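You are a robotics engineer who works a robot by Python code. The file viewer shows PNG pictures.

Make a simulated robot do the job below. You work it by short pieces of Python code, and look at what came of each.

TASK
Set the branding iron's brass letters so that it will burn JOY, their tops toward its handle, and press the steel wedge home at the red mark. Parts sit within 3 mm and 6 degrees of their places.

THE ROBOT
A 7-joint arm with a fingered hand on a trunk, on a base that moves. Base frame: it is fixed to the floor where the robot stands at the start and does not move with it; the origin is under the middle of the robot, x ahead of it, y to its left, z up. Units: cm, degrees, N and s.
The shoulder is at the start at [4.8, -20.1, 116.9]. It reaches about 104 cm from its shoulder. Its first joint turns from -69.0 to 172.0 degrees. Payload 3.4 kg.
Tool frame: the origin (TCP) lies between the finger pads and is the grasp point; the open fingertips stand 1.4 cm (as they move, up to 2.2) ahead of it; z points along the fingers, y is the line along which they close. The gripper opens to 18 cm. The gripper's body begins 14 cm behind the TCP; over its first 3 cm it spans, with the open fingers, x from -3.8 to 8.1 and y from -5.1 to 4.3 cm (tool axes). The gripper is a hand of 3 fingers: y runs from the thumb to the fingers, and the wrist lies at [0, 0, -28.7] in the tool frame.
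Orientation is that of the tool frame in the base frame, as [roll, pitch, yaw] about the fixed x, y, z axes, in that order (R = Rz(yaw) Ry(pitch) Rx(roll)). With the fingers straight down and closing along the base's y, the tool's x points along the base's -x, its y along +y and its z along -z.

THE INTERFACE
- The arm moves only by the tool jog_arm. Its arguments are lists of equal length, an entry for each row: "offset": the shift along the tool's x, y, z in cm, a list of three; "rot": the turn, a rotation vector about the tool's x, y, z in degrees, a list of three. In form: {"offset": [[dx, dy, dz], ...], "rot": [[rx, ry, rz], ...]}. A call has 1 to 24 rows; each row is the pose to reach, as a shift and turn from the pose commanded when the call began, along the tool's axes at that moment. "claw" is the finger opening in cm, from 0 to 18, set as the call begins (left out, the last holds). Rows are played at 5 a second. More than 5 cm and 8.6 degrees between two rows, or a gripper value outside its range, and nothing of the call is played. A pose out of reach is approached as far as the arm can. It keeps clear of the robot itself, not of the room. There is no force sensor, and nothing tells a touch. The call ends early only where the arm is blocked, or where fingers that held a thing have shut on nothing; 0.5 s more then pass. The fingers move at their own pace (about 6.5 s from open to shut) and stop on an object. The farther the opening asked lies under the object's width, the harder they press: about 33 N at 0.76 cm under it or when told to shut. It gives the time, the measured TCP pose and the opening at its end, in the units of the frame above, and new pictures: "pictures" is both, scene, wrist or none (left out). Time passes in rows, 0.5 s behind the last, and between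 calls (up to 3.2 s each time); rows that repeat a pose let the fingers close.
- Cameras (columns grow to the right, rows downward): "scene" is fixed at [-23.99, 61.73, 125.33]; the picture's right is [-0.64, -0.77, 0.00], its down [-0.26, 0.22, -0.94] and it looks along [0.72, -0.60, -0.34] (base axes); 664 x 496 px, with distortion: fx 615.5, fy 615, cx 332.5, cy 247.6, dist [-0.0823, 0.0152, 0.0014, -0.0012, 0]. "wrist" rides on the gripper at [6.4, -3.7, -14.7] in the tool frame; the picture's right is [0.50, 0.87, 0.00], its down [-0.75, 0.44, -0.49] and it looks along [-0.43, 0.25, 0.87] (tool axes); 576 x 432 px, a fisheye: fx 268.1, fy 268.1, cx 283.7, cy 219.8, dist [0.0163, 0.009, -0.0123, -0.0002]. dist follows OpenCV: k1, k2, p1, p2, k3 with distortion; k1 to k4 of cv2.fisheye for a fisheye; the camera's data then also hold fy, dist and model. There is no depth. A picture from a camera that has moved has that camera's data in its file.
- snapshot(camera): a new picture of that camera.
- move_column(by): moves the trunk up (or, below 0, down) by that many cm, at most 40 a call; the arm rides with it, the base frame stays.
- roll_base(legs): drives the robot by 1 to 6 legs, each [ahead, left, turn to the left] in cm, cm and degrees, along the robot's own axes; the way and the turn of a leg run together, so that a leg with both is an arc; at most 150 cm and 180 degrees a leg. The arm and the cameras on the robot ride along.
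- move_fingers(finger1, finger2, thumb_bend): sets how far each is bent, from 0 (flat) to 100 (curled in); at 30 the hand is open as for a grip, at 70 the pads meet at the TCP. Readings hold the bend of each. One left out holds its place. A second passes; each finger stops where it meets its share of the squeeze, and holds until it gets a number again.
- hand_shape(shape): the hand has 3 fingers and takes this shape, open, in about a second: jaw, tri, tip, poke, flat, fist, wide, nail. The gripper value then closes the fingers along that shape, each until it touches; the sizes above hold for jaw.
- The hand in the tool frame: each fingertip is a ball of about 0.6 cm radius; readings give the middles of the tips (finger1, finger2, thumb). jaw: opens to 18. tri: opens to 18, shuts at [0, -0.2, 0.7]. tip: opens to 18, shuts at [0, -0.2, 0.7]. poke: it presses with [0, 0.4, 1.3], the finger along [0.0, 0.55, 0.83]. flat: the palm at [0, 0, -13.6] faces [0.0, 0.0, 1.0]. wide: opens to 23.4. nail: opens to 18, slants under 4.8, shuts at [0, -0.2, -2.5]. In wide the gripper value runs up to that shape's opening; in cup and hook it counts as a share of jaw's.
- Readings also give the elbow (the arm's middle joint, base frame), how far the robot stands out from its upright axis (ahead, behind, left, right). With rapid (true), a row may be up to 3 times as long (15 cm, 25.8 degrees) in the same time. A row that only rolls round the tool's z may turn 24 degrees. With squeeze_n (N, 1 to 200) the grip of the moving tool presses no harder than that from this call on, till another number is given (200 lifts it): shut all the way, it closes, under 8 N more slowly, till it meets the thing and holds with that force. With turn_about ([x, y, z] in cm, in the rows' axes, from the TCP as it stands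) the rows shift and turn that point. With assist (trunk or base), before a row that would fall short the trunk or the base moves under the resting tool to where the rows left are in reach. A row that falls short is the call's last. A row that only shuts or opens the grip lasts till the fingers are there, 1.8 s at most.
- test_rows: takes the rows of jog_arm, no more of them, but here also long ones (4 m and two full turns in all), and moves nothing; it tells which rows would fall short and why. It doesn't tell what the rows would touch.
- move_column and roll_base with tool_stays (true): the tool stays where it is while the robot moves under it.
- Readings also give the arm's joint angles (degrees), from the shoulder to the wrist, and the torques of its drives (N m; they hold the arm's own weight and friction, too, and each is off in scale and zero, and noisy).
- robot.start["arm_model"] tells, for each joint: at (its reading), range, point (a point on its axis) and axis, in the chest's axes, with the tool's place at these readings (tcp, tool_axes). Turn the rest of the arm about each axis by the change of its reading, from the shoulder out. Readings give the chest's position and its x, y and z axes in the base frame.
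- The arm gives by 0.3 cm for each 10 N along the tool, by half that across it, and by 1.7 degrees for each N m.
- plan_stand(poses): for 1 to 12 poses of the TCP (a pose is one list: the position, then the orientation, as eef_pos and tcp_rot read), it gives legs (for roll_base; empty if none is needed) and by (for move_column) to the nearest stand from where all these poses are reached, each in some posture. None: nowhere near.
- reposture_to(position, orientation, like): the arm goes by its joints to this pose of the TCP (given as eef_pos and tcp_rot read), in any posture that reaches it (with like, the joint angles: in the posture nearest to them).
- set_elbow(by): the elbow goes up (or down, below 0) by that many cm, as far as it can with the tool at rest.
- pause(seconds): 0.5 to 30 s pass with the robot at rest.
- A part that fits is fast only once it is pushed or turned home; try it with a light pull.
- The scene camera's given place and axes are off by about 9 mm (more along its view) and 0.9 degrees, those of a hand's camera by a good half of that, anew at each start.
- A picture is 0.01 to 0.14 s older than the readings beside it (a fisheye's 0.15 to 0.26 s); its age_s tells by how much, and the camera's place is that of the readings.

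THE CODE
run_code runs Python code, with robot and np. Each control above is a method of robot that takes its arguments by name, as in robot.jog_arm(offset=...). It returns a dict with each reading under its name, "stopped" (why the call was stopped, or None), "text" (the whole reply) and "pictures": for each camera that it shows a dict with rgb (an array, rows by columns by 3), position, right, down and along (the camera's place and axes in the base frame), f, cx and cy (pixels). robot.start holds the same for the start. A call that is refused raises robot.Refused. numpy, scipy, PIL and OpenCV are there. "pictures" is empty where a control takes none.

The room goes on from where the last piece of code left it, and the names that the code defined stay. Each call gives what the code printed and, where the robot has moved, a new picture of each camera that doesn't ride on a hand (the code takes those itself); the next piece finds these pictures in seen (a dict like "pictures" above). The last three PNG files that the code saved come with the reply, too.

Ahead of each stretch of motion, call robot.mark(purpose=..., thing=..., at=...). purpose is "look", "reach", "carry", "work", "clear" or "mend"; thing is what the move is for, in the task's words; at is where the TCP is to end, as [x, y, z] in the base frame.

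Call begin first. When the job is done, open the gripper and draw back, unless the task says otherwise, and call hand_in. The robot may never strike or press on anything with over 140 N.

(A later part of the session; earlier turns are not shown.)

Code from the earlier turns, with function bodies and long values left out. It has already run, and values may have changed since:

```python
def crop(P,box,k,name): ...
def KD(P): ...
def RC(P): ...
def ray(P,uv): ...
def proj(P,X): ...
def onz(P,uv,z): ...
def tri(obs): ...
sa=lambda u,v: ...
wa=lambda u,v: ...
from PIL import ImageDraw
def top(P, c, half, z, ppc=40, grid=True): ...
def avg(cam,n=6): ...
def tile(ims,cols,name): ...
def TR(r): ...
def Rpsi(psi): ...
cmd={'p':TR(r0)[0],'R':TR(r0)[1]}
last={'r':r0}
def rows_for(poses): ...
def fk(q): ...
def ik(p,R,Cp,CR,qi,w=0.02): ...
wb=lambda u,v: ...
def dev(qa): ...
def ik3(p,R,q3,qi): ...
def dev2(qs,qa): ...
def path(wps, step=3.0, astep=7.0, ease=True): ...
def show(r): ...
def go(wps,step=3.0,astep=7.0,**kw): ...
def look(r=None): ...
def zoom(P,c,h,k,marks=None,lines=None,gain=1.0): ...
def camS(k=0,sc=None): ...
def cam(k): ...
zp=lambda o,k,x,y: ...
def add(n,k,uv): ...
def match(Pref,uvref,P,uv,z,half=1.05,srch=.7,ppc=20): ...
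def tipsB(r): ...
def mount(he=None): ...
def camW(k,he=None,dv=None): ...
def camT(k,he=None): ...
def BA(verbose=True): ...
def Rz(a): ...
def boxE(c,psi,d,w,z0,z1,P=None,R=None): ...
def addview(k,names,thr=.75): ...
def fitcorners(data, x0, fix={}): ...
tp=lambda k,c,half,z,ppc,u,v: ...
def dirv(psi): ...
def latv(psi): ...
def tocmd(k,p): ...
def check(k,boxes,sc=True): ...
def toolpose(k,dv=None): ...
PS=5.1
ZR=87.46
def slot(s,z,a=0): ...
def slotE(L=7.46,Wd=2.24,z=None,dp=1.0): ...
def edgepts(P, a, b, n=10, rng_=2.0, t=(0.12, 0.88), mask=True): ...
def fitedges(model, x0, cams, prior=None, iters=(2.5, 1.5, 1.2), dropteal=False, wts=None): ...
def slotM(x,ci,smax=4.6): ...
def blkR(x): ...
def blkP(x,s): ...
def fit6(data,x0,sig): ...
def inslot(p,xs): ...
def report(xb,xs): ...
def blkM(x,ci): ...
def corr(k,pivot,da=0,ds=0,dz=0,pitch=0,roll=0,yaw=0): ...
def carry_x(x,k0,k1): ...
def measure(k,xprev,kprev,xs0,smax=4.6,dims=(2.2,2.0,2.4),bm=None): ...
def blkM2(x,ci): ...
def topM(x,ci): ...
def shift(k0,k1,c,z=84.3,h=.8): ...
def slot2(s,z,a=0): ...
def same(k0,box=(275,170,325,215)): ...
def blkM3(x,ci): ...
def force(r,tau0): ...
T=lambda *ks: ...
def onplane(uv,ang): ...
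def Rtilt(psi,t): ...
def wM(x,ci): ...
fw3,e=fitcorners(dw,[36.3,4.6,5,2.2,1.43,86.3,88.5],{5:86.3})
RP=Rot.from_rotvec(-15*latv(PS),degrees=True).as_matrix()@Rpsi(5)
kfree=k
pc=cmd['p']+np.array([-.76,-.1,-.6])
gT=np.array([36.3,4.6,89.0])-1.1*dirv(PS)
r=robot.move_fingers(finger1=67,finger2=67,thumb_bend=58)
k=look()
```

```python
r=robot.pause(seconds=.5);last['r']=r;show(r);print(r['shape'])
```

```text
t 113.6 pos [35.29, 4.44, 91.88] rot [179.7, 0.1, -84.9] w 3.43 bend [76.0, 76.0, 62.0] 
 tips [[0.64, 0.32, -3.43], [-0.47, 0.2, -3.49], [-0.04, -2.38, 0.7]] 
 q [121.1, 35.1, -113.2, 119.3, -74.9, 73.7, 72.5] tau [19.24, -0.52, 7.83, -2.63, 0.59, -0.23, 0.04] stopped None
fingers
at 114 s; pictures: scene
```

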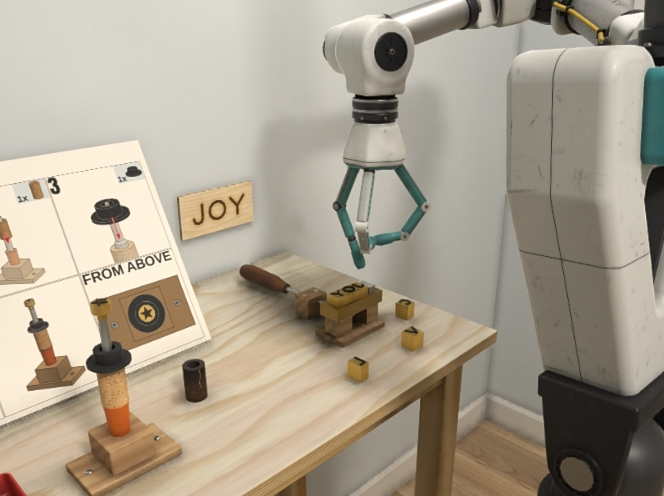

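```python
r=robot.move_fingers(finger1=60,finger2=60);show(r)
for i in range(4):
    if min(t[2] for t in r['fingertips'])>.4: break
    r=robot.pause(seconds=.7);show(r)
last['r']=r
```

```text
t 115.0 pos [35.29, 4.44, 91.88] rot [179.7, 0.1, -84.9] w 3.4 bend [75.0, 75.0, 57.0] 
 tips [[0.53, 0.25, -2.44], [-0.51, 0.08, -2.5], [0.0, -3.61, 0.69]] 
 q [121.1, 35.1, -113.2, 119.3, -74.9, 73.7, 72.5] tau [19.32, -0.42, 7.82, -2.55, 0.59, -0.24, 0.03] stopped None
t 115.7 pos [35.29, 4.44, 91.88] rot [179.7, 0.1, -84.9] w 3.07 bend [74.0, 74.0, 57.0] 
 tips [[0.48, 0.19, -1.92], [-0.47, 0.15, -1.98], [0.0, -3.61, 0.69]] 
 q [121.1, 35.1, -113.2, 119.3, -74.9, 73.7, 72.5] tau [19.29, -0.42, 7.98, -2.65, 0.58, -0.2, 0.04] stopped None
t 116.4 pos [35.29, 4.44, 91.88] rot [179.7, 0.1, -84.9] w 2.83 bend [73.0, 73.0, 57.0] 
 tips [[0.48, 0.17, -1.41], [-0.51, 0.11, -1.39], [0.0, -3.61, 0.69]] 
 q [121.1, 35.1, -113.2, 119.3, -74.9, 73.7, 72.5] tau [19.25, -0.39, 7.95, -2.7, 0.6, -0.23, 0.04] stopped None
t 117.1 pos [35.29, 4.44, 91.88] rot [179.7, 0.1, -84.9] w 2.79 bend [72.0, 72.0, 57.0] 
 tips [[0.74, 0.41, -0.83], [-0.7, 0.26, -0.86], [0.0, -3.61, 0.69]] 
 q [121.1, 35.1, -113.2, 119.3, -74.9, 73.7, 72.5] tau [19.39, -0.38, 7.84, -2.66, 0.59, -0.23, 0.04] stopped None
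t 117.8 pos [35.29, 4.44, 91.88] rot [179.7, 0.1, -84.9] w 2.97 bend [70.0, 70.0, 57.0] 
 tips [[1.11, 0.63, -0.34], [-1.0, 0.6, -0.51], [0.0, -3.61, 0.69]] 
 q [121.1, 35.1, -113.2, 119.3, -74.9, 73.7, 72.5] tau [19.24, -0.4, 7.9, -2.62, 0.6, -0.23, 0.04] stopped None
at 118 s; pictures: scene
```

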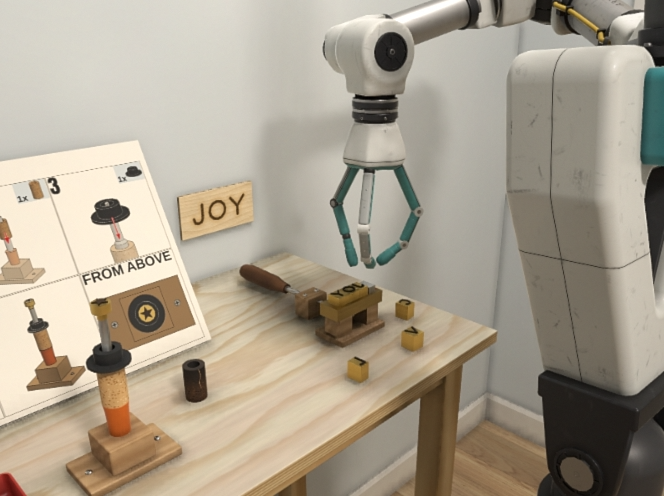

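```python
r=robot.move_fingers(finger1=66.5,finger2=66.5);show(r)
gT=np.array([36.2,4.62,89.03])-1.15*dirv(PS)
r=go([(gT+[-.05,0,1.6],Rpsi(5),.3)])
if min(t[2] for t in r['fingertips'])>.5:
    r=go([(gT+[-.03,0,.25],Rpsi(5),.35),(gT,Rpsi(5),.15)])
k=look();kfree=k;check(k,[(fw3[:2],fw3[2],2.2,1.43,87.46,88.46)]);print(force(r,T(45)))
```

```text
t 119.2 pos [35.29, 4.44, 91.88] rot [179.7, 0.1, -84.9] w 2.55 bend [70.0, 70.0, 57.0] 
 tips [[0.64, 0.35, 0.2], [-0.56, 0.36, 0.19], [0.0, -3.61, 0.69]] 
 q [121.1, 35.1, -113.2, 119.3, -74.9, 73.7, 72.5] tau [19.36, -0.38, 7.85, -2.7, 0.59, -0.23, 0.04] stopped None
t 121.2 pos [35.02, 4.55, 90.61] rot [179.7, 0.1, -84.9] w 2.98 bend [66.0, 66.0, 57.0] 
 tips [[1.33, 0.72, 0.63], [-1.28, 0.73, 0.68], [0.0, -3.61, 0.69]] 
 q [120.8, 34.4, -114.8, 119.8, -76.1, 71.8, 73.3] tau [19.66, -0.5, 7.81, -2.6, 0.58, -0.2, 0.04] stopped None
 cmd [35.    4.52 90.63]
t 122.7 pos [35.09, 4.53, 89.25] rot [179.7, 0.1, -84.9] w 2.98 bend [66.0, 66.0, 57.0] 
 tips [[1.33, 0.72, 0.63], [-1.28, 0.73, 0.68], [0.0, -3.61, 0.69]] 
 q [119.4, 34.0, -115.6, 119.7, -77.8, 70.8, 73.9] tau [19.02, -0.19, 7.48, -2.28, 0.49, -0.32, 0.03] stopped None
 cmd [35.05  4.52 89.03]
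view 46
tool [35.12  4.51 89.22] [179.73   0.07 -84.9 ]
origin 210 140 k 8
origin 323 254 k 11
[-0.02 -0.22  1.39]
at 123 s; pictures: scene, a.png, b.png
```

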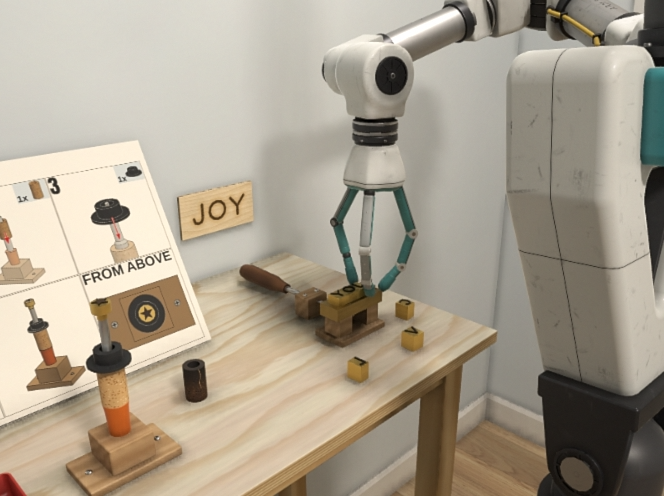

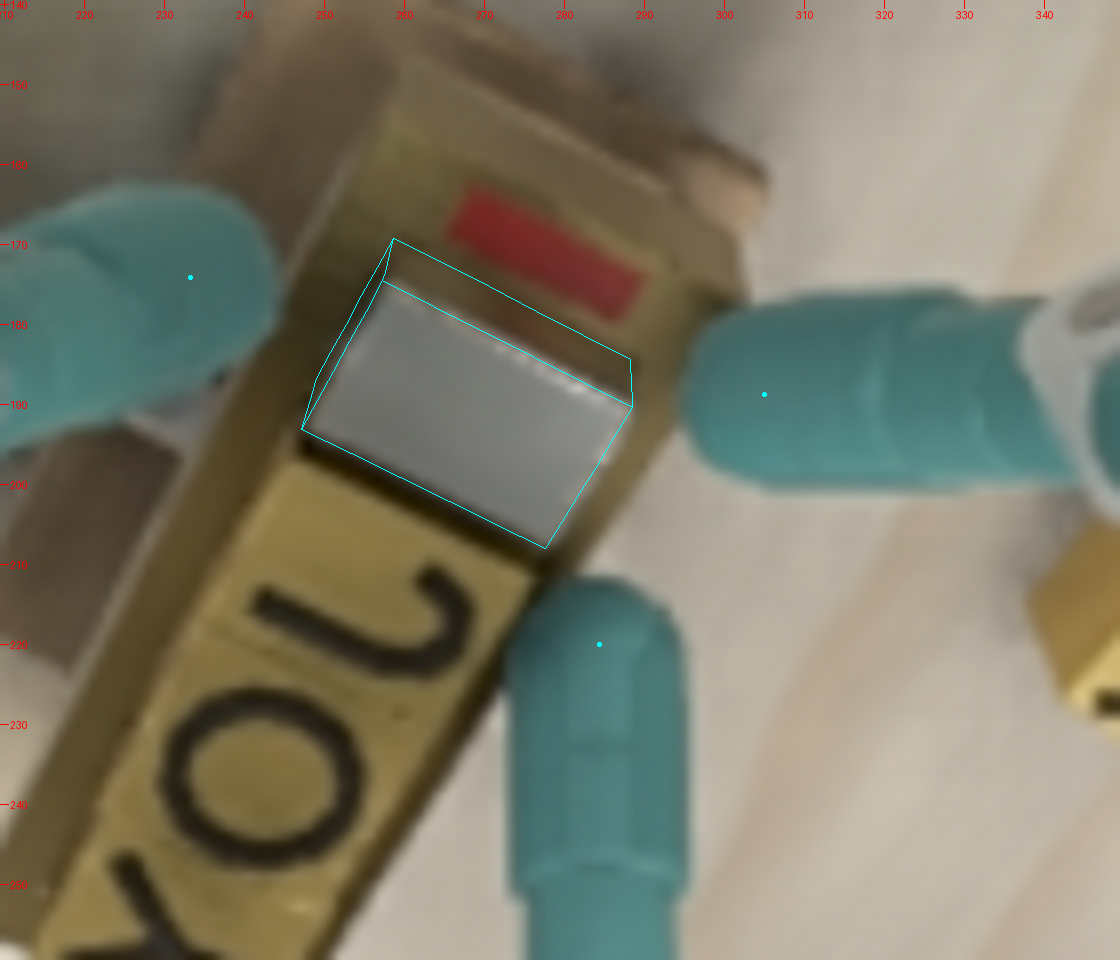

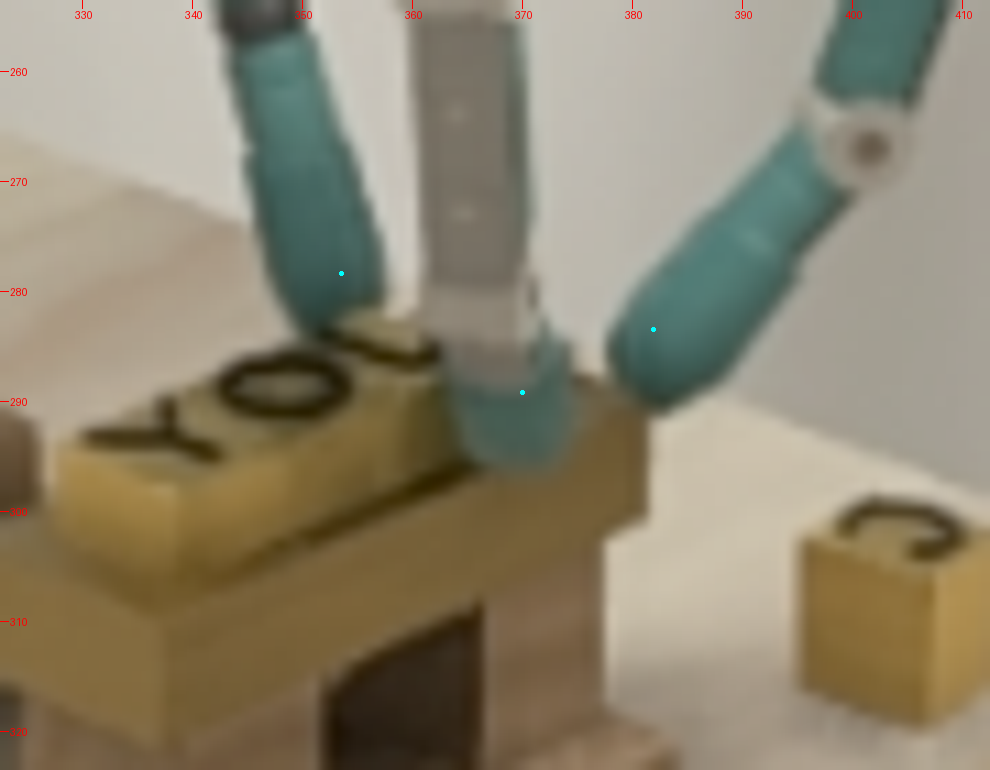

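```python
robot.mark(purpose='work',thing='steel wedge (light test pull)',at=(gT+[.12,.1,.2]).tolist())
r=go([(gT+[.12,.1,-.13],Rpsi(5),.15)])
r=robot.move_fingers(finger1=70,finger2=70,thumb_bend=63.3);last['r']=r;show(r);ka=look();print(force(r,T(45,46)))
r=go([(cmd['p']+[0,0,.32],Rpsi(5),.08)]);kb=look();print(force(r,T(45,46)))
tile([zoom(cam(kk),(275,190),(35,35),9,gain=1.3) for kk in (ka,kb)],2,'a.png')
tile([zoom(camS(kk),(362,285),(20,16),15,gain=1.4) for kk in (ka,kb)],2,'b.png')
```

```text
t 123.7 pos [35.26, 4.74, 88.99] rot [179.7, 0.1, -84.9] w 3.01 bend [66.0, 66.0, 57.0] 
 tips [[1.36, 0.79, 0.64], [-1.29, 0.81, 0.79], [0.0, -3.61, 0.69]] 
 q [119.2, 33.8, -115.5, 119.3, -77.8, 70.8, 73.8] tau [19.08, -0.26, 7.08, -1.88, 0.5, -0.27, 0.03] stopped None
 cmd [35.17  4.62 88.9 ]
t 125.1 pos [35.35, 4.56, 89.28] rot [179.7, 0.1, -84.9] w 1.76 bend [68.0, 68.0, 62.0] 
 tips [[0.78, 0.58, 0.82], [-0.94, 0.57, 0.89], [-0.01, -2.61, 0.74]] 
 q [119.3, 33.8, -115.5, 119.3, -77.6, 70.9, 73.6] tau [17.87, -1.04, 6.12, -2.13, 0.1, -0.47, 0.05] stopped None
view 47
[-0.42 -0.54  5.54]
t 126.5 pos [35.26, 4.61, 89.32] rot [179.8, 0.2, -84.8] w 1.71 bend [67.0, 68.0, 62.0] 
 tips [[0.92, 0.72, 0.91], [-0.79, 0.58, 1.02], [-0.04, -2.38, 0.7]] 
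 q [119.4, 33.9, -115.4, 119.4, -77.7, 70.9, 73.8] tau [18.5, -0.21, 6.49, -0.66, 0.9, 0.06, 0.07] stopped None
 cmd [35.17  4.62 89.22]
view 48
[2.31 0.85 2.08]
origin 240 155 k 9
origin 240 155 k 9
origin 342 269 k 15
origin 342 269 k 15
at 126 s; pictures: scene, a.png, b.png
```

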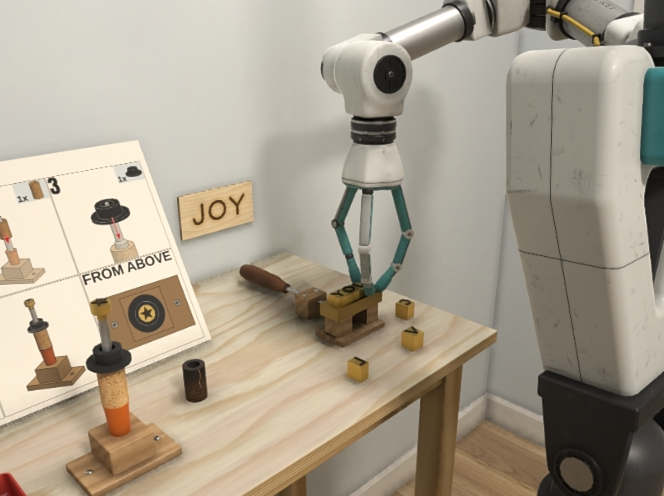

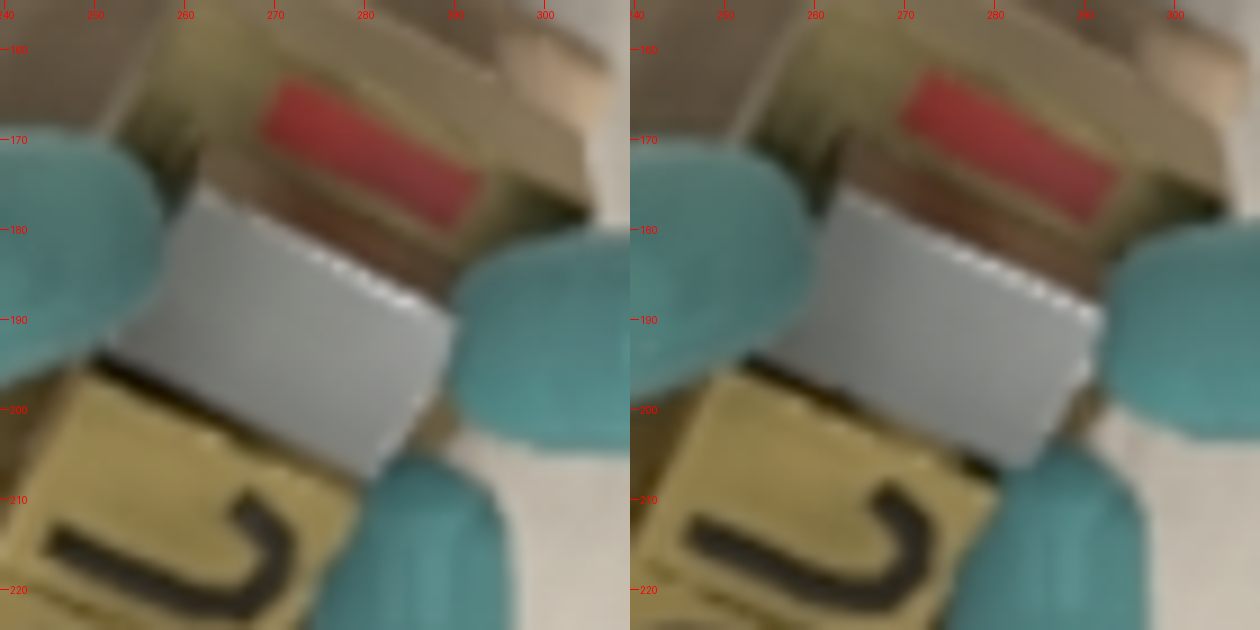

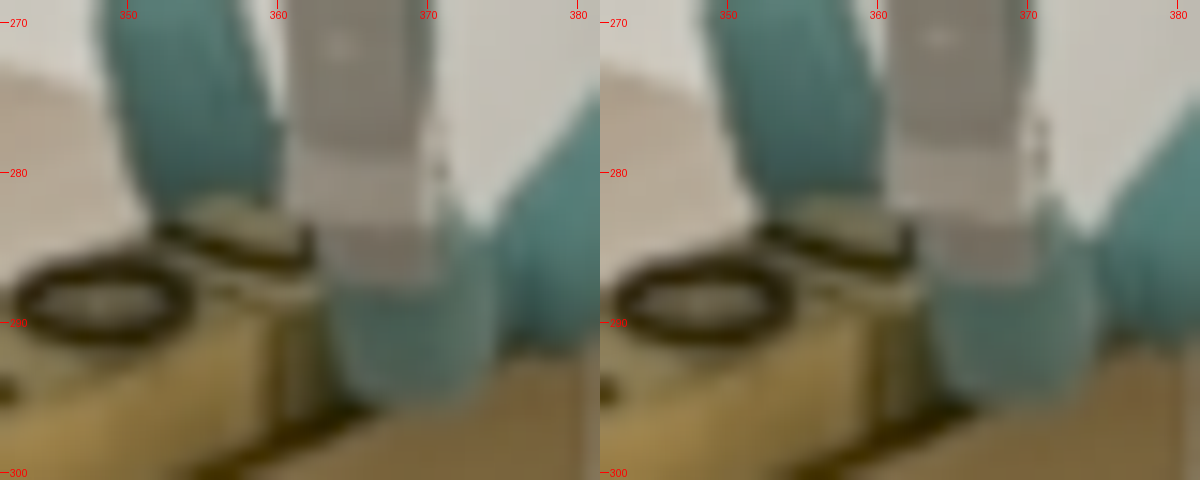

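```python
r=go([(cmd['p']+[.06,0,.25],Rpsi(5),.07)]);kc=look();print(force(r,T(45,46)))
tile([zoom(cam(kk),(275,190),(35,35),9,gain=1.3) for kk in (kb,kc)],2,'a.png')
tile([zoom(camS(kk),(362,285),(20,16),15,gain=1.4) for kk in (kb,kc)],2,'b.png')
```

```text
t 127.6 pos [35.41, 4.69, 89.5] rot [179.8, 0.1, -84.7] w 1.73 bend [67.0, 67.0, 63.0] 
 tips [[0.84, 0.81, 0.9], [-0.89, 0.79, 1.14], [0.04, -2.31, 0.83]] 
 q [119.5, 33.9, -115.2, 119.3, -77.4, 71.1, 73.6] tau [19.77, 0.04, 7.78, -1.73, 1.05, 0.11, 0.04] stopped None
 cmd [35.23  4.62 89.47]
view 49
[ 1.67  1.09 -2.44]
origin 240 155 k 9
origin 240 155 k 9
origin 342 269 k 15
origin 342 269 k 15
at 128 s; pictures: scene, a.png, b.png
```

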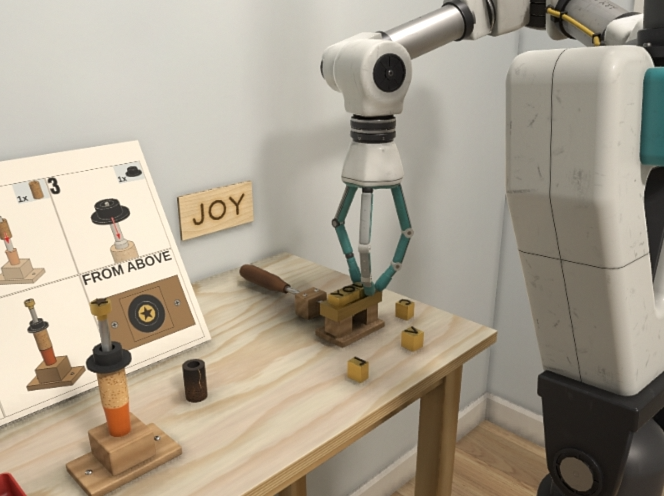

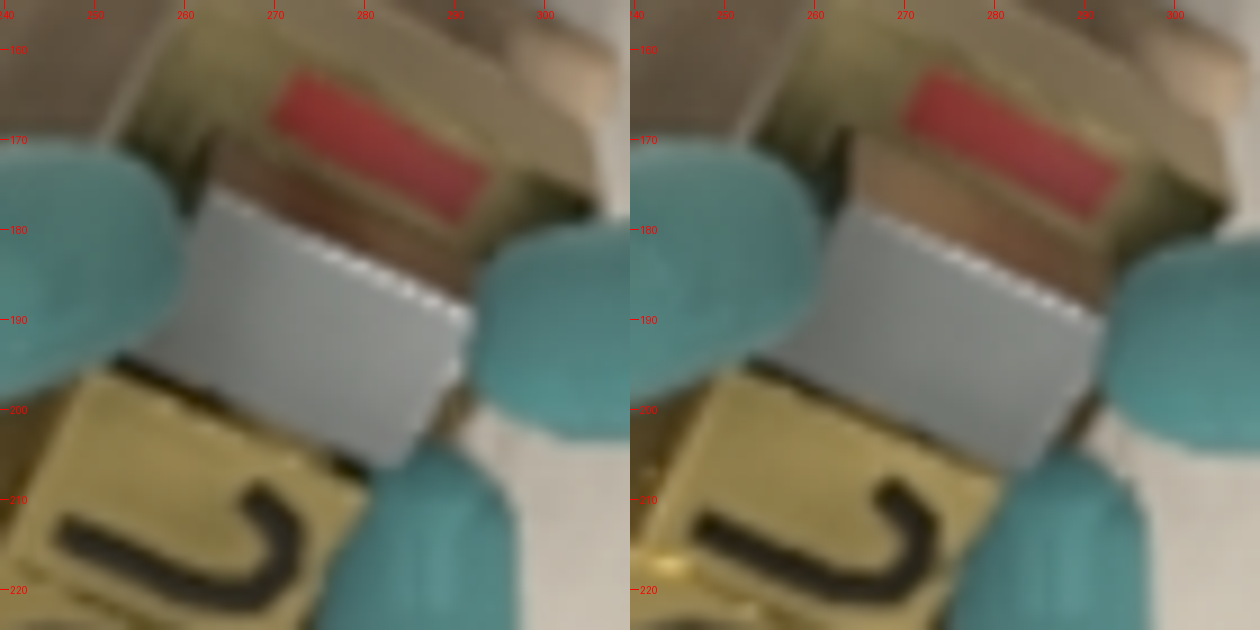

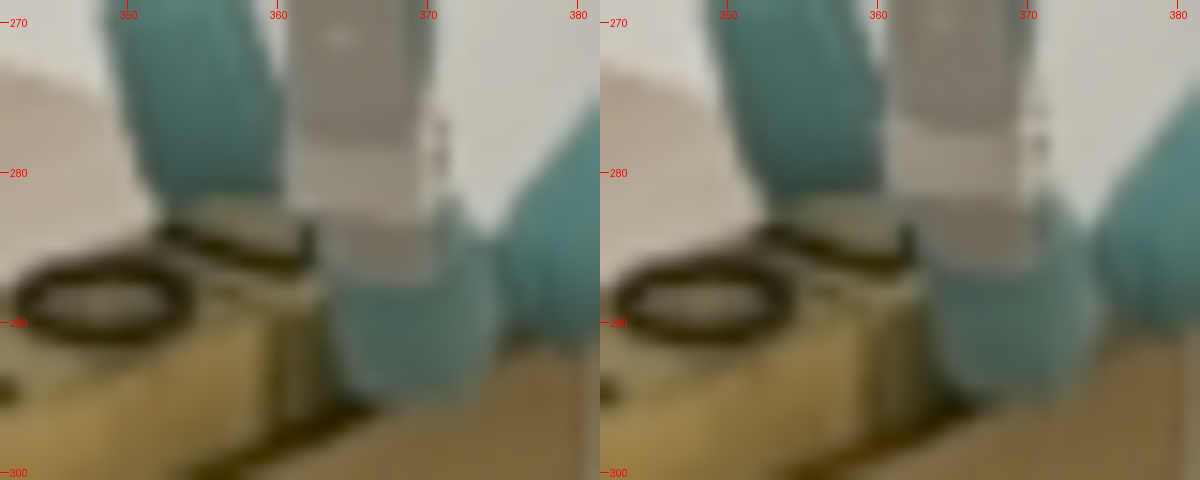

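```python
r=go([(cmd['p']+[.08,.03,.25],Rpsi(5),.07)]);kd=look();print(force(r,T(45,46)))
tile([zoom(cam(kk),(275,190),(35,35),9,gain=1.3) for kk in (kb,kd)],2,'a.png')
tile([zoom(camS(kk),(362,285),(20,16),15,gain=1.4) for kk in (kb,kd)],2,'b.png')
```

```text
t 128.6 pos [35.41, 4.63, 89.64] rot [179.7, 0.1, -84.7] w 1.73 bend [68.0, 67.0, 63.0] 
 tips [[0.84, 0.81, 0.9], [-0.89, 0.79, 1.14], [0.04, -2.31, 0.83]] 
 q [119.6, 34.0, -115.1, 119.4, -77.2, 71.3, 73.6] tau [20.37, -0.19, 8.7, -1.57, 1.42, 0.1, 0.0] stopped None
 cmd [35.31  4.65 89.72]
view 50
[ 2.38  0.86 -5.17]
origin 240 155 k 9
origin 240 155 k 9
origin 342 269 k 15
origin 342 269 k 15
at 129 s; pictures: scene, a.png, b.png
```

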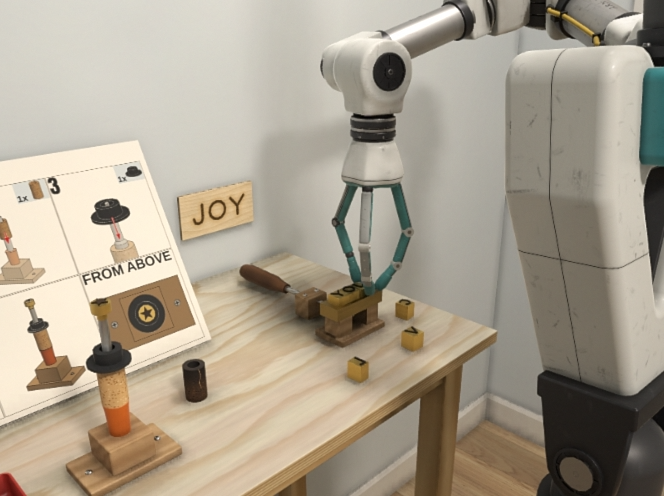

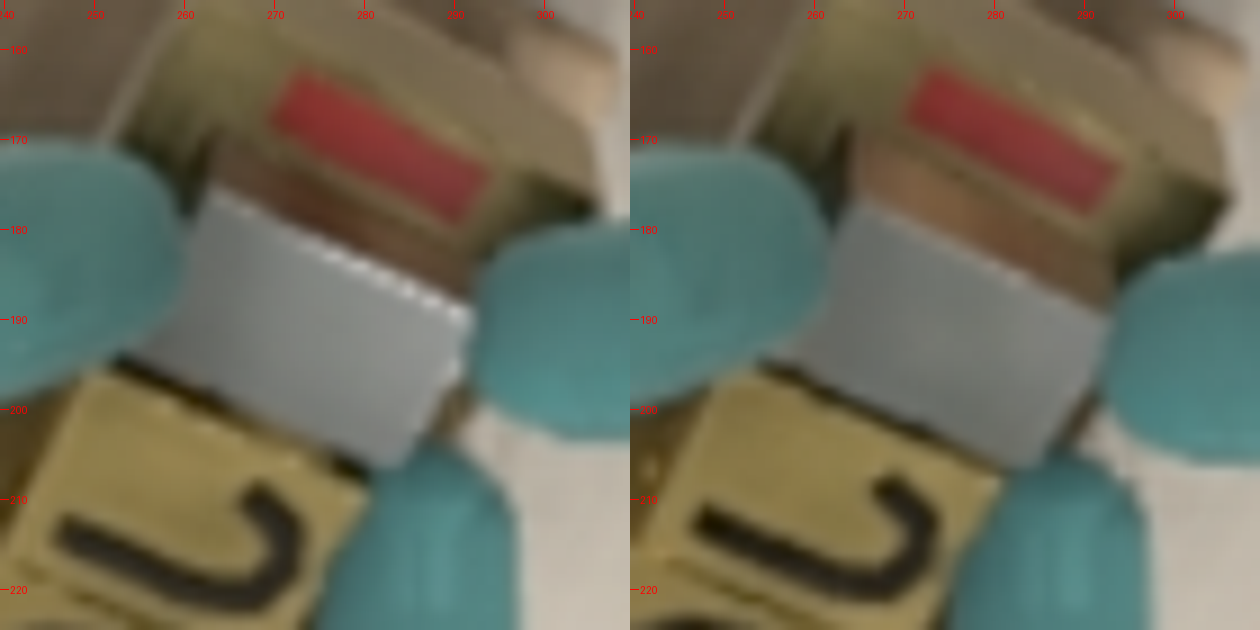

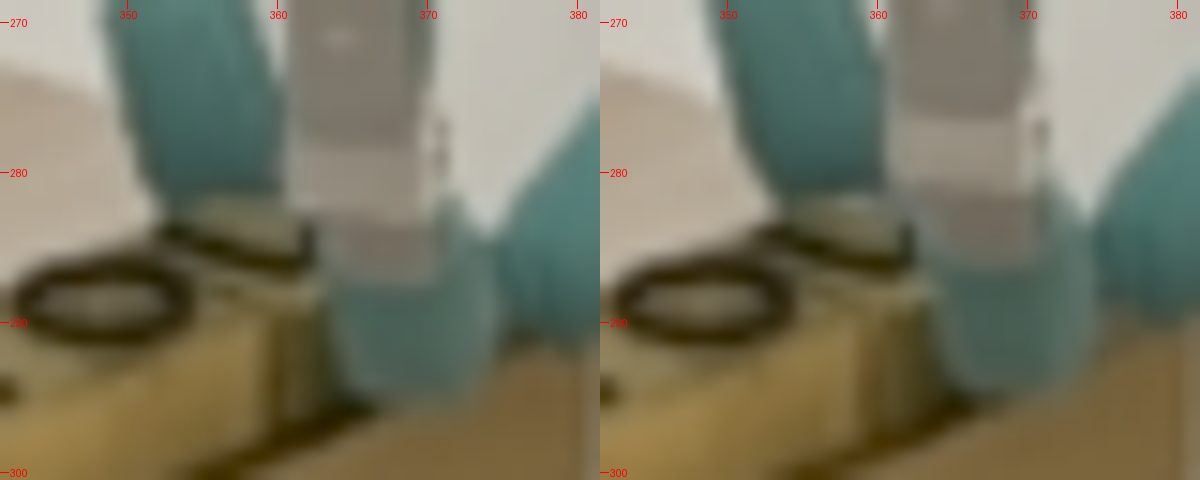

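```python
robot.mark(purpose='clear',thing='steel wedge',at=(cmd['p']+[0,0,2.2]).tolist())
r=robot.move_fingers(finger1=65.5,finger2=65.5,thumb_bend=58);show(r)
r=go([(np.array([35.15,4.55,90.7]),Rpsi(5),.4),(np.array([35.2,4.5,92.0]),Rpsi(5),.5)])
r=robot.pause(seconds=.5);last['r']=r
k=look()
tile([zoom(camS(kk),(366,286),(14,12),14,gain=1.4) for kk in (40,41,45,k)],2,'b.png')
def redc(kk):
    P=cam(kk);im=np.array(top(P,(36.4,3.5),(1.5,.9),ZR,100,False)).astype(float);w=np.clip((im[...,0]-im[...,1])/(im[...,0]+im[...,1]+1)-.17,0,.1);ii,jj=np.indices(w.shape)
    return np.array([36.4+1.5-((w*ii).sum()/w.sum()+.5)/100,3.5+.9-((w*jj).sum()/w.sum()+.5)/100])
ims=[]
for kk in (41,45,46,48,50,k):
    c=redc(kk);im=top(cam(kk),c+[-.1,1.2],1.7,88.46,110,False);d=ImageDraw.Draw(im);d.text((5,5),str(kk))
    for g in range(0,374,55): d.line([g,0,g,374],fill=(0,200,200));d.line([0,g,374,g],fill=(0,200,200))
    ims.append(im)
tile(ims,3,'a.png')
```

```text
t 130.0 pos [35.28, 4.59, 89.73] rot [179.7, 0.1, -84.7] w 3.25 bend [65.0, 64.0, 57.0] 
 tips [[1.48, 0.91, 0.72], [-1.59, 1.02, 0.82], [0.01, -3.62, 0.72]] 
 q [119.7, 33.9, -115.0, 119.3, -77.0, 71.4, 73.5] tau [19.53, -0.69, 7.89, -2.4, 0.57, -0.23, 0.03] stopped None
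t 131.6 pos [35.25, 4.47, 92.0] rot [179.7, 0.1, -84.9] w 3.25 bend [65.0, 65.0, 57.0] 
 tips [[1.48, 0.91, 0.72], [-1.47, 0.89, 0.88], [0.01, -3.62, 0.72]] 
 q [121.5, 34.9, -113.4, 119.4, -74.7, 73.4, 72.6] tau [19.68, -0.44, 8.14, -3.0, 0.67, -0.14, 0.0] stopped None
 cmd [35.2  4.5 92. ]
view 51
origin 352 274 k 14
origin 352 274 k 14
origin 352 274 k 14
origin 352 274 k 14
at 132 s; pictures: scene, b.png, a.png
```

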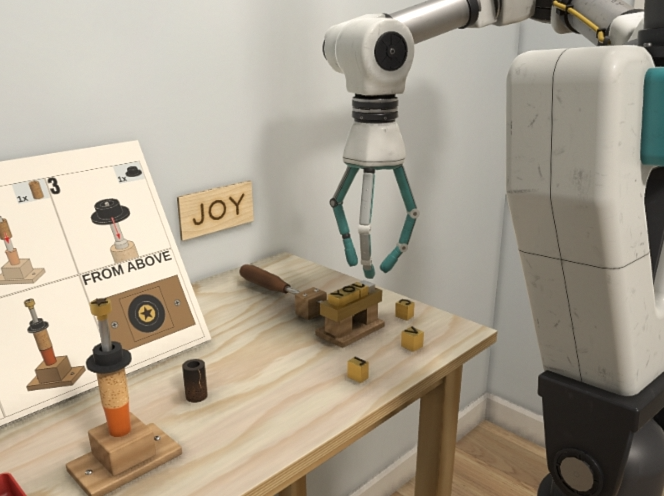

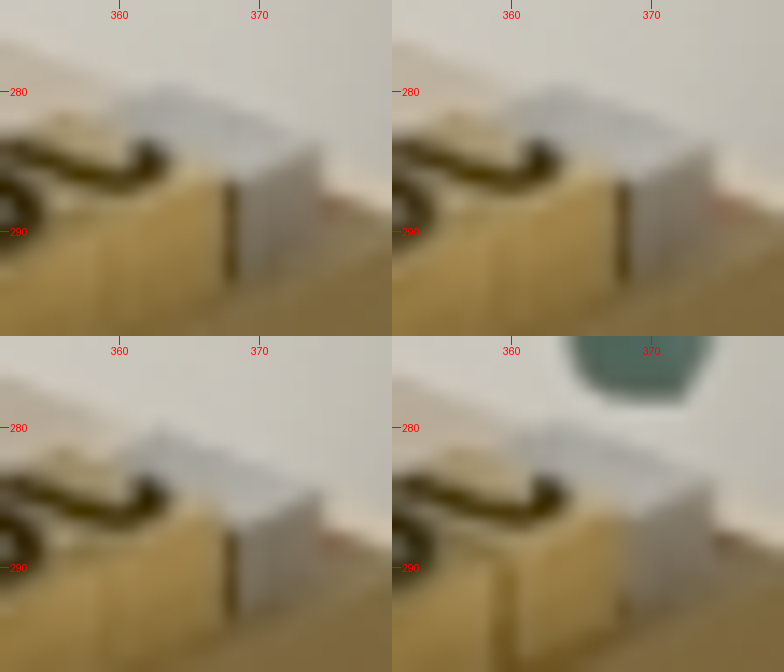

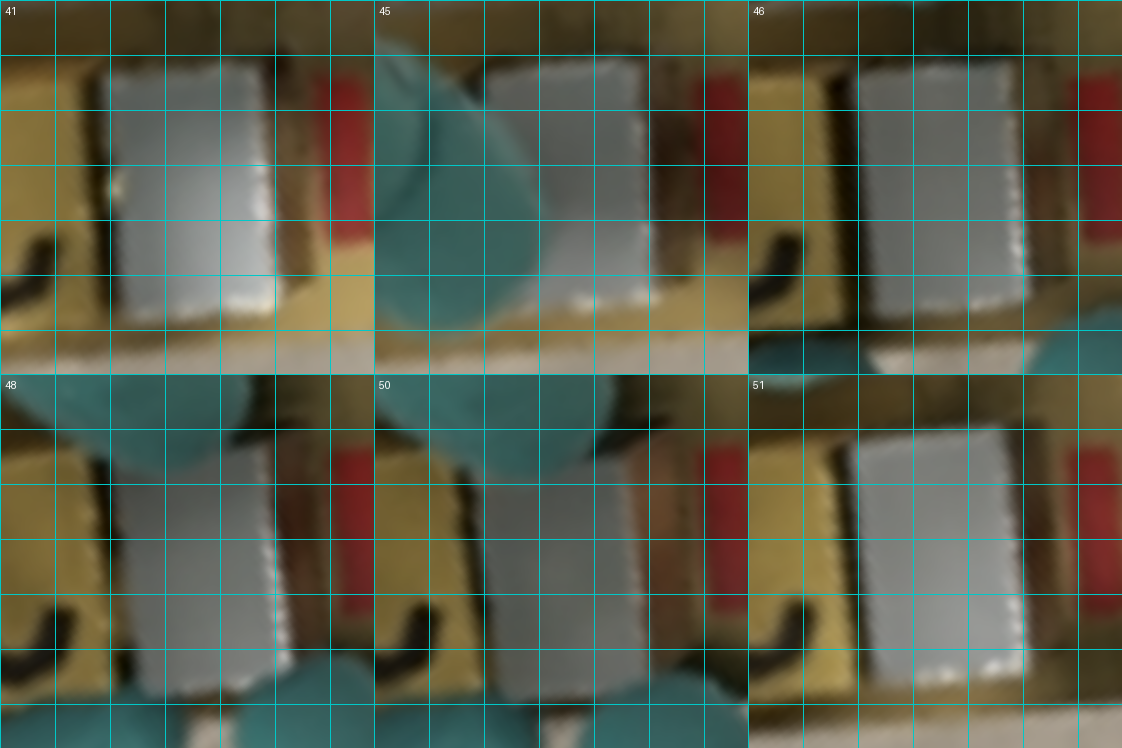

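```python
def wS(x,ci):
    p=lambda *s:blkP(x,s)
    if ci==0: return [(p(1,-1,1),p(-1,-1,1),(.15,.85)),(p(-1,-1,1),p(-1,1,1),(.25,.75)),(p(-1,-1,1),p(-1,-1,0),(.15,.4))]
    return [(p(1,1,1),p(1,-1,1),(.3,.85)),(p(1,-1,1),p(-1,-1,1)),(p(-1,-1,1),p(-1,1,1),(.15,.6))]
for kk in (40,41,45,51):
    c=redc(kk);P=dict(cam(kk));P['position']=P['position']+np.r_[np.array([36.4,3.5])-c,0]
    x0=np.array([36.29,4.66,87.5,5,0,0,2.2,1.45,1.0])
    x,sd,D=fitedges(wS,x0,[camS(kk),P],prior=lambda x:(x-x0)/[1,1,1,5,.01,.01,.01,.01,.001],iters=(1.6,1.2));print(kk,x[:4],sd[:4])
for kk in (41,45,46,47,48,49,50,51):
    c=redc(kk);P=dict(cam(kk));P['position']=P['position']+np.r_[np.array([36.4,3.5])-c,0]
    x0=np.array([36.29,4.68,87.46,5,0,0,2.2,1.45,1.0])
    x,sd,D=fitedges(lambda x,ci:wS(x,1)[1:2],x0,[P],prior=lambda x:(x-x0)/[.01,1,.001,5,.01,.01,.01,.01,.001],iters=(2,1.5));print(kk,x[:4])
tile([zoom(camS(kk),(362,289),(22,14),20,gain=1.4) for kk in (45,51)],1,'b.png')
top(cam(51),(36,7),(2.2,5.2),88.66,110).save('a.png')
```

```text
40 [36.3   4.64 87.53  4.63] [0.01 0.01 0.02 0.79]
41 [36.28  4.65 87.54  4.64] [0.01 0.01 0.02 0.8 ]
45 [36.3   4.64 87.4   4.35] [0.01 0.01 0.02 0.76]
51 [36.34  4.65 87.53  5.98] [0.01 0.01 0.02 0.67]
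41 [36.29  4.67 87.46  4.79]
45 [36.29  4.62 87.46  4.14]
46 [36.29  4.65 87.46  4.75]
47 [36.29  4.58 87.46  4.57]
48 [36.29  4.59 87.46  7.03]
49 [36.29  4.71 87.46  7.28]
50 [36.29  4.72 87.46  5.59]
51 [36.29  4.66 87.46  5.93]
origin 340 275 k 20
origin 340 275 k 20
at 132 s; pictures: b.png, a.png
```

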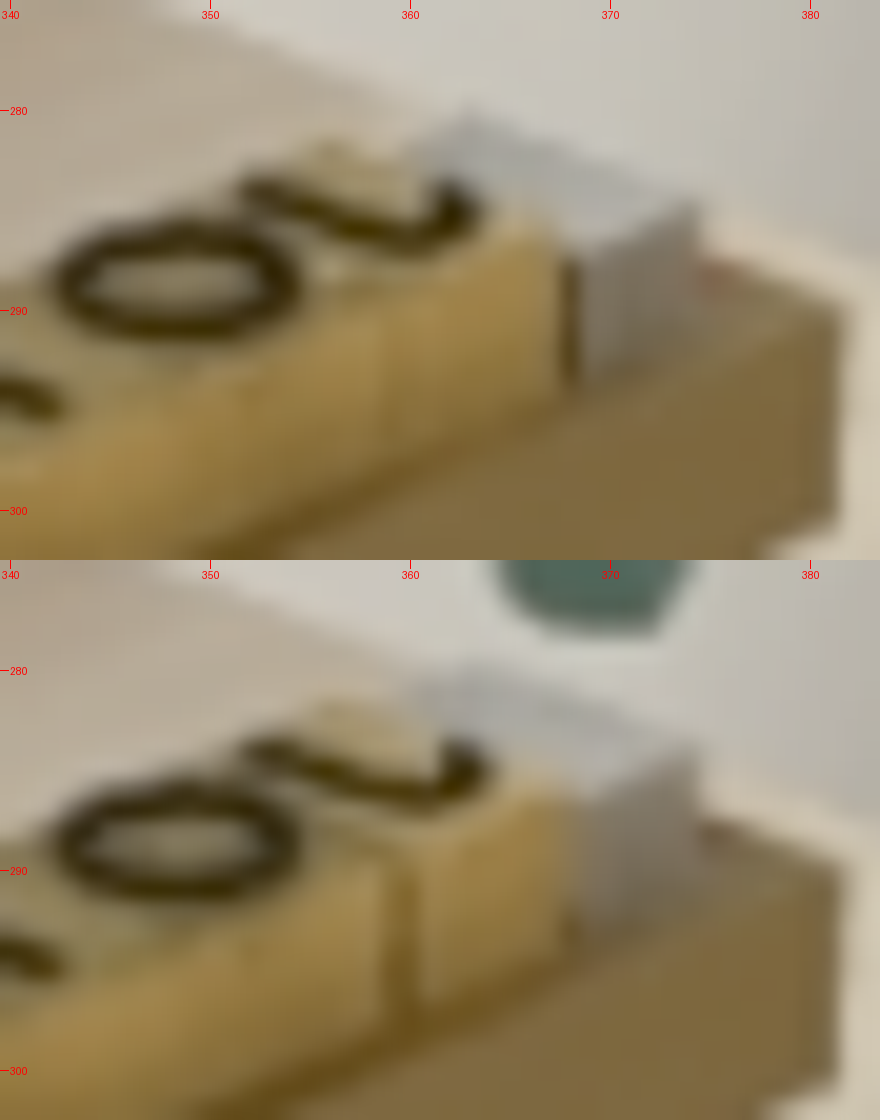

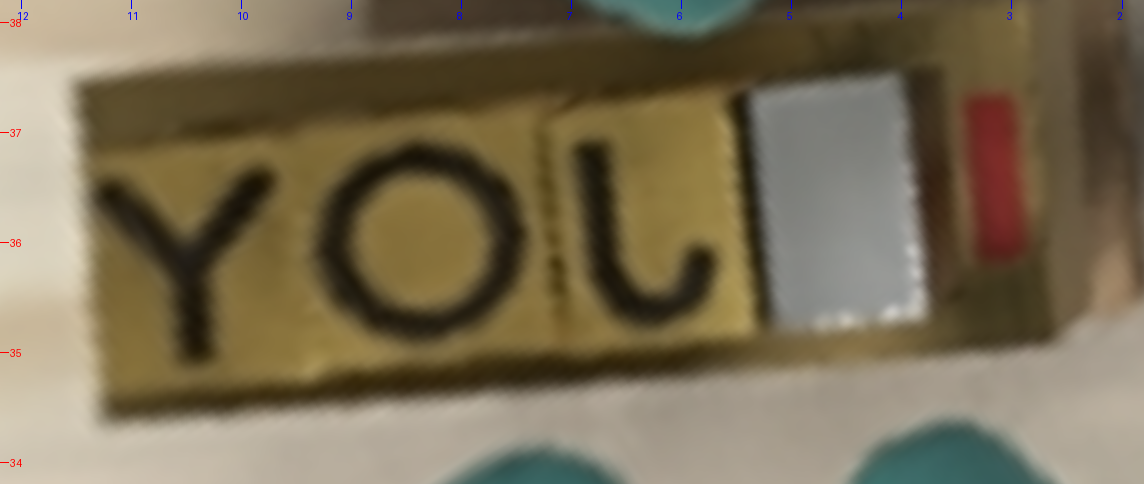

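```python
def wpos(kk,ztop):
    x0=np.array([36.29,4.66,ztop-1,5,0,0,2.2,1.45,1.0]);c=redc(kk);x0[:2]+=c-[36.4,3.5]
    x,sd,D=fitedges(lambda x,ci:wS(x,1),x0,[cam(kk)],prior=lambda x:(x-x0)/[1,1,.001,5,.01,.01,.01,.01,.001],iters=(1.6,1.2))
    p,R=toolpose(kk);print('wedge',x[:4],'top centre in tool',R.T@(x[:3]+[0,0,1]-p),'red',c);return x
xw=wpos(51,88.53)
gT=tocmd(51,np.r_[xw[:2],88.78]-1.12*dirv(5.3)-.08*latv(5));gT[2]=88.75;print(gT)
robot.mark(purpose='mend',thing='steel wedge',at=gT.tolist())
r=robot.move_fingers(finger1=69.8,finger2=69.8,thumb_bend=57.5);show(r)
RT=Rpsi(5.3)
r=go([(gT-.35*dirv(5)+[0,0,1.6],RT,.5),(gT-.35*dirv(5)+[0,0,.3],RT,.35),(gT-.2*dirv(5),RT,.12)],squeeze_n=10)
k=look();wpos(k,88.53);check(k,[(xw[:2],xw[3],2.2,1.45,87.46,88.53)]);print(force(r,T(45,46,51)))
```

```text
wedge [36.32  4.63 87.53  6.06] top centre in tool [-0.06 -1.08  3.51] red [36.38  3.49]
[35.14  4.48 88.75]
t 133.0 pos [35.26, 4.47, 92.0] rot [179.7, 0.1, -84.8] w 2.62 bend [69.0, 69.0, 57.0] 
 tips [[0.74, 0.58, 0.72], [-0.66, 0.36, 0.73], [0.01, -3.62, 0.72]] 
 q [121.5, 34.9, -113.4, 119.4, -74.7, 73.5, 72.6] tau [19.23, -0.47, 7.87, -2.62, 0.57, -0.2, 0.04] stopped None
t 135.7 pos [34.85, 4.4, 89.02] rot [179.7, -0.1, -85.0] w 2.62 bend [69.0, 69.0, 57.0] 
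 tips [[0.74, 0.58, 0.72], [-0.66, 0.36, 0.73], [0.01, -3.62, 0.72]] 
 q [118.7, 34.1, -114.9, 119.9, -78.3, 71.3, 74.3] tau [16.81, -1.43, 6.08, -2.59, -0.12, -0.97, 0.03] stopped None
 cmd [34.94  4.46 88.75]
view 52
wedge [36.25  4.6  87.53  5.43] top centre in tool [-0.07 -1.39  0.5 ] red [36.35  3.45]
tool [34.88  4.41 89.03] [179.76  -0.06 -84.96]
origin 210 140 k 8
origin 324 255 k 11
[-1.14 -2.26  8.26]
at 136 s; pictures: scene, a.png, b.png
```

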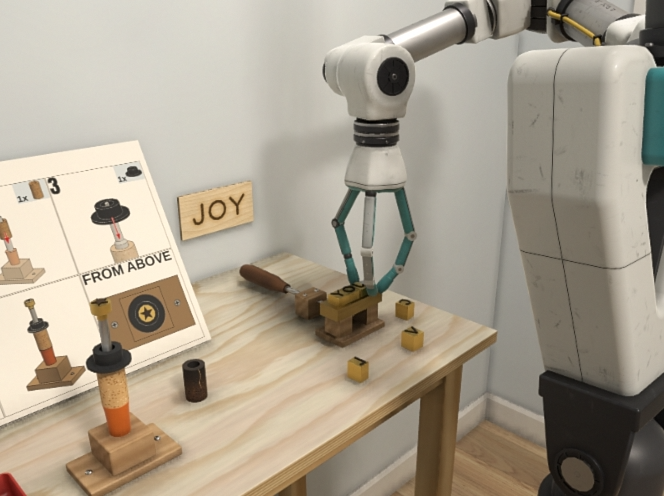

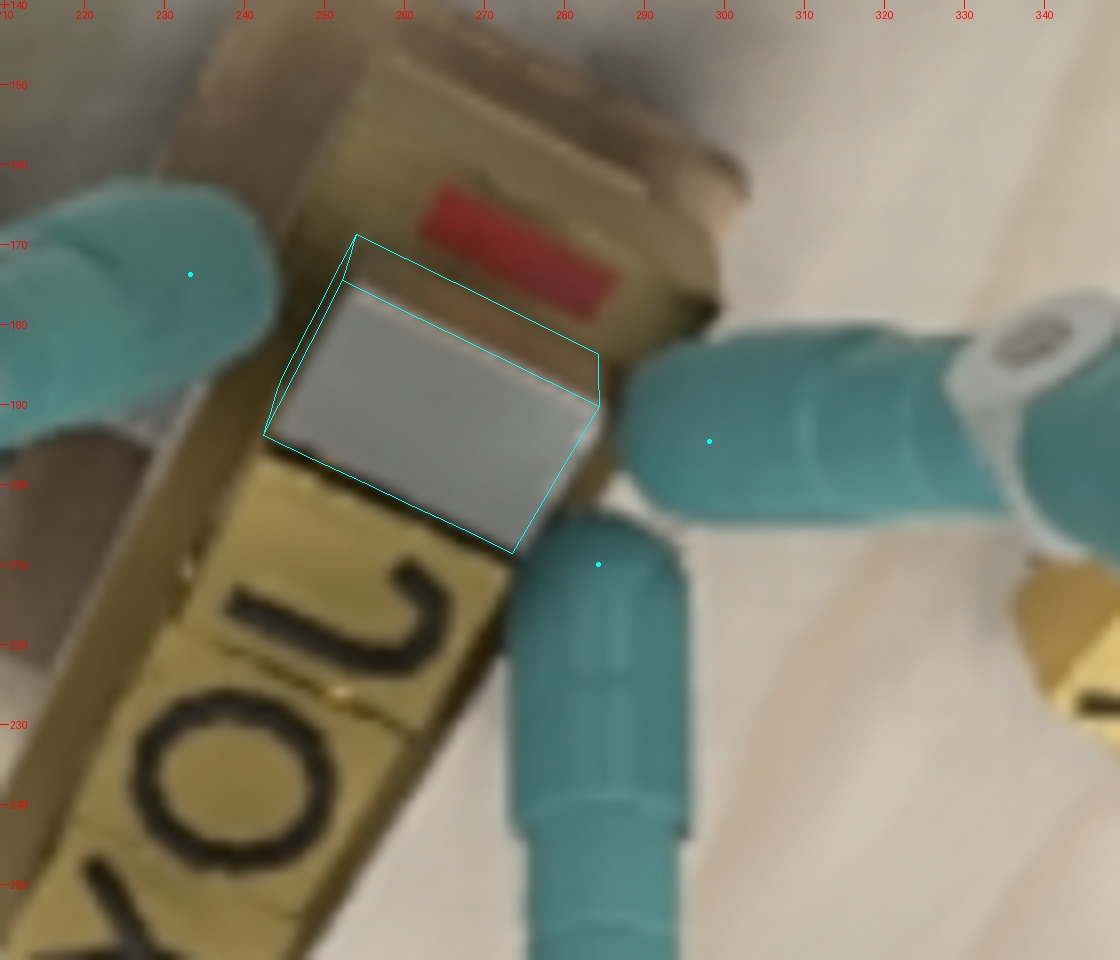

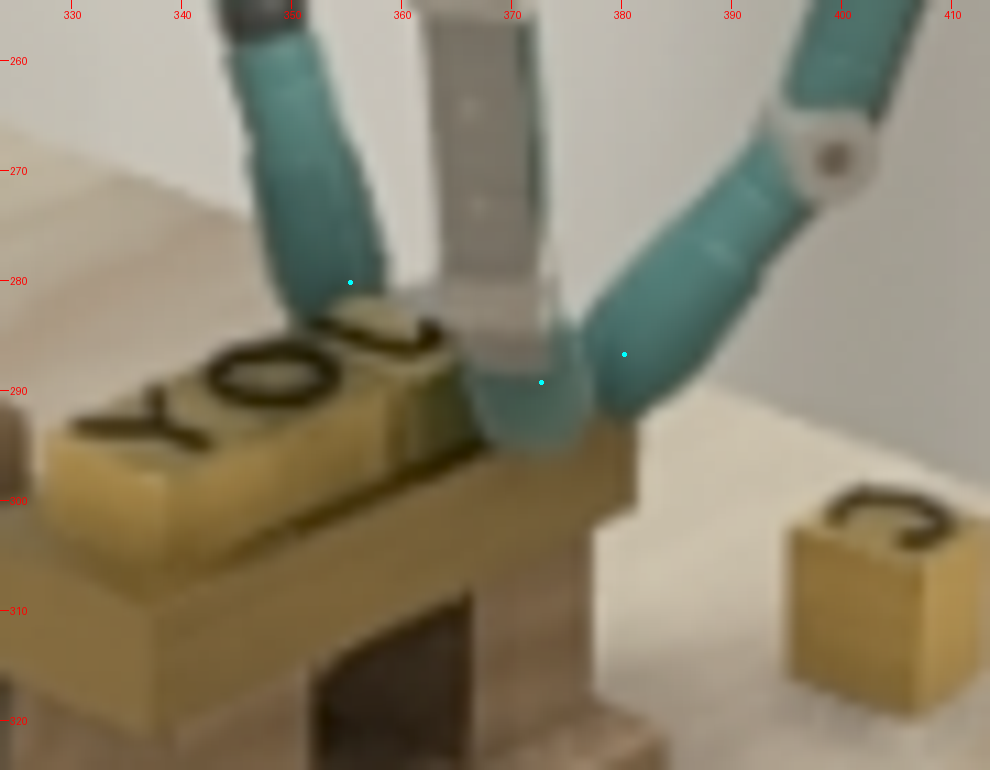

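```python
p=cmd['p']+.2*dirv(5)+[0,0,.3]
r=go([(cmd['p']+[0,0,.28],RT,.15),(p,RT,.1)]);print(force(r,T(45,46,51)))
r=robot.move_fingers(thumb_bend=63);last['r']=r;show(r);print(force(r,T(45,46,51)))
ka=look()
r=go([(p+[0,0,.7],RT,.12)]);print(force(r,T(45,46,51)));kb=look()
tile([zoom(cam(kk),(275,190),(35,35),9,gain=1.3) for kk in (ka,kb)],2,'a.png')
tile([zoom(camS(kk),(362,285),(20,16),15,gain=1.4) for kk in (ka,kb)],2,'b.png')
```

```text
t 136.9 pos [34.97, 4.56, 89.03] rot [179.7, 0.1, -84.7] w 2.59 bend [69.0, 69.0, 57.0] 
 tips [[0.74, 0.38, 0.78], [-0.68, 0.54, 0.68], [0.01, -3.62, 0.72]] 
 q [119.5, 34.0, -115.7, 119.7, -77.7, 70.8, 73.9] tau [19.16, 0.18, 7.73, -2.79, 0.36, -0.27, 0.01] stopped None
 cmd [35.14  4.48 89.05]
[-0.65  0.13  0.14]
t 138.3 pos [35.22, 4.51, 89.11] rot [179.8, 0.1, -84.9] w 1.71 bend [69.0, 68.0, 62.0] 
 tips [[0.59, 0.63, 0.86], [-0.86, 0.44, 0.82], [0.0, -2.66, 0.76]] 
 q [119.5, 34.1, -115.7, 119.7, -77.8, 70.7, 73.8] tau [18.78, -0.18, 7.17, -1.09, 1.01, -0.14, 0.05] stopped None
[2.13 0.11 0.86]
view 53
t 140.1 pos [35.16, 4.34, 89.65] rot [179.8, 0.2, -84.8] w 1.76 bend [68.0, 68.0, 63.0] 
 tips [[0.76, 0.73, 0.89], [-0.98, 0.66, 0.78], [0.01, -2.53, 0.89]] 
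 q [120.0, 34.3, -115.2, 119.7, -77.1, 71.3, 73.6] tau [19.47, -0.98, 7.95, -1.78, 1.17, -0.06, 0.07] stopped None
 cmd [35.14  4.48 89.75]
[ 1.99  0.3  -1.91]
view 54
origin 240 155 k 9
origin 240 155 k 9
origin 342 269 k 15
origin 342 269 k 15
at 140 s; pictures: scene, a.png, b.png
```

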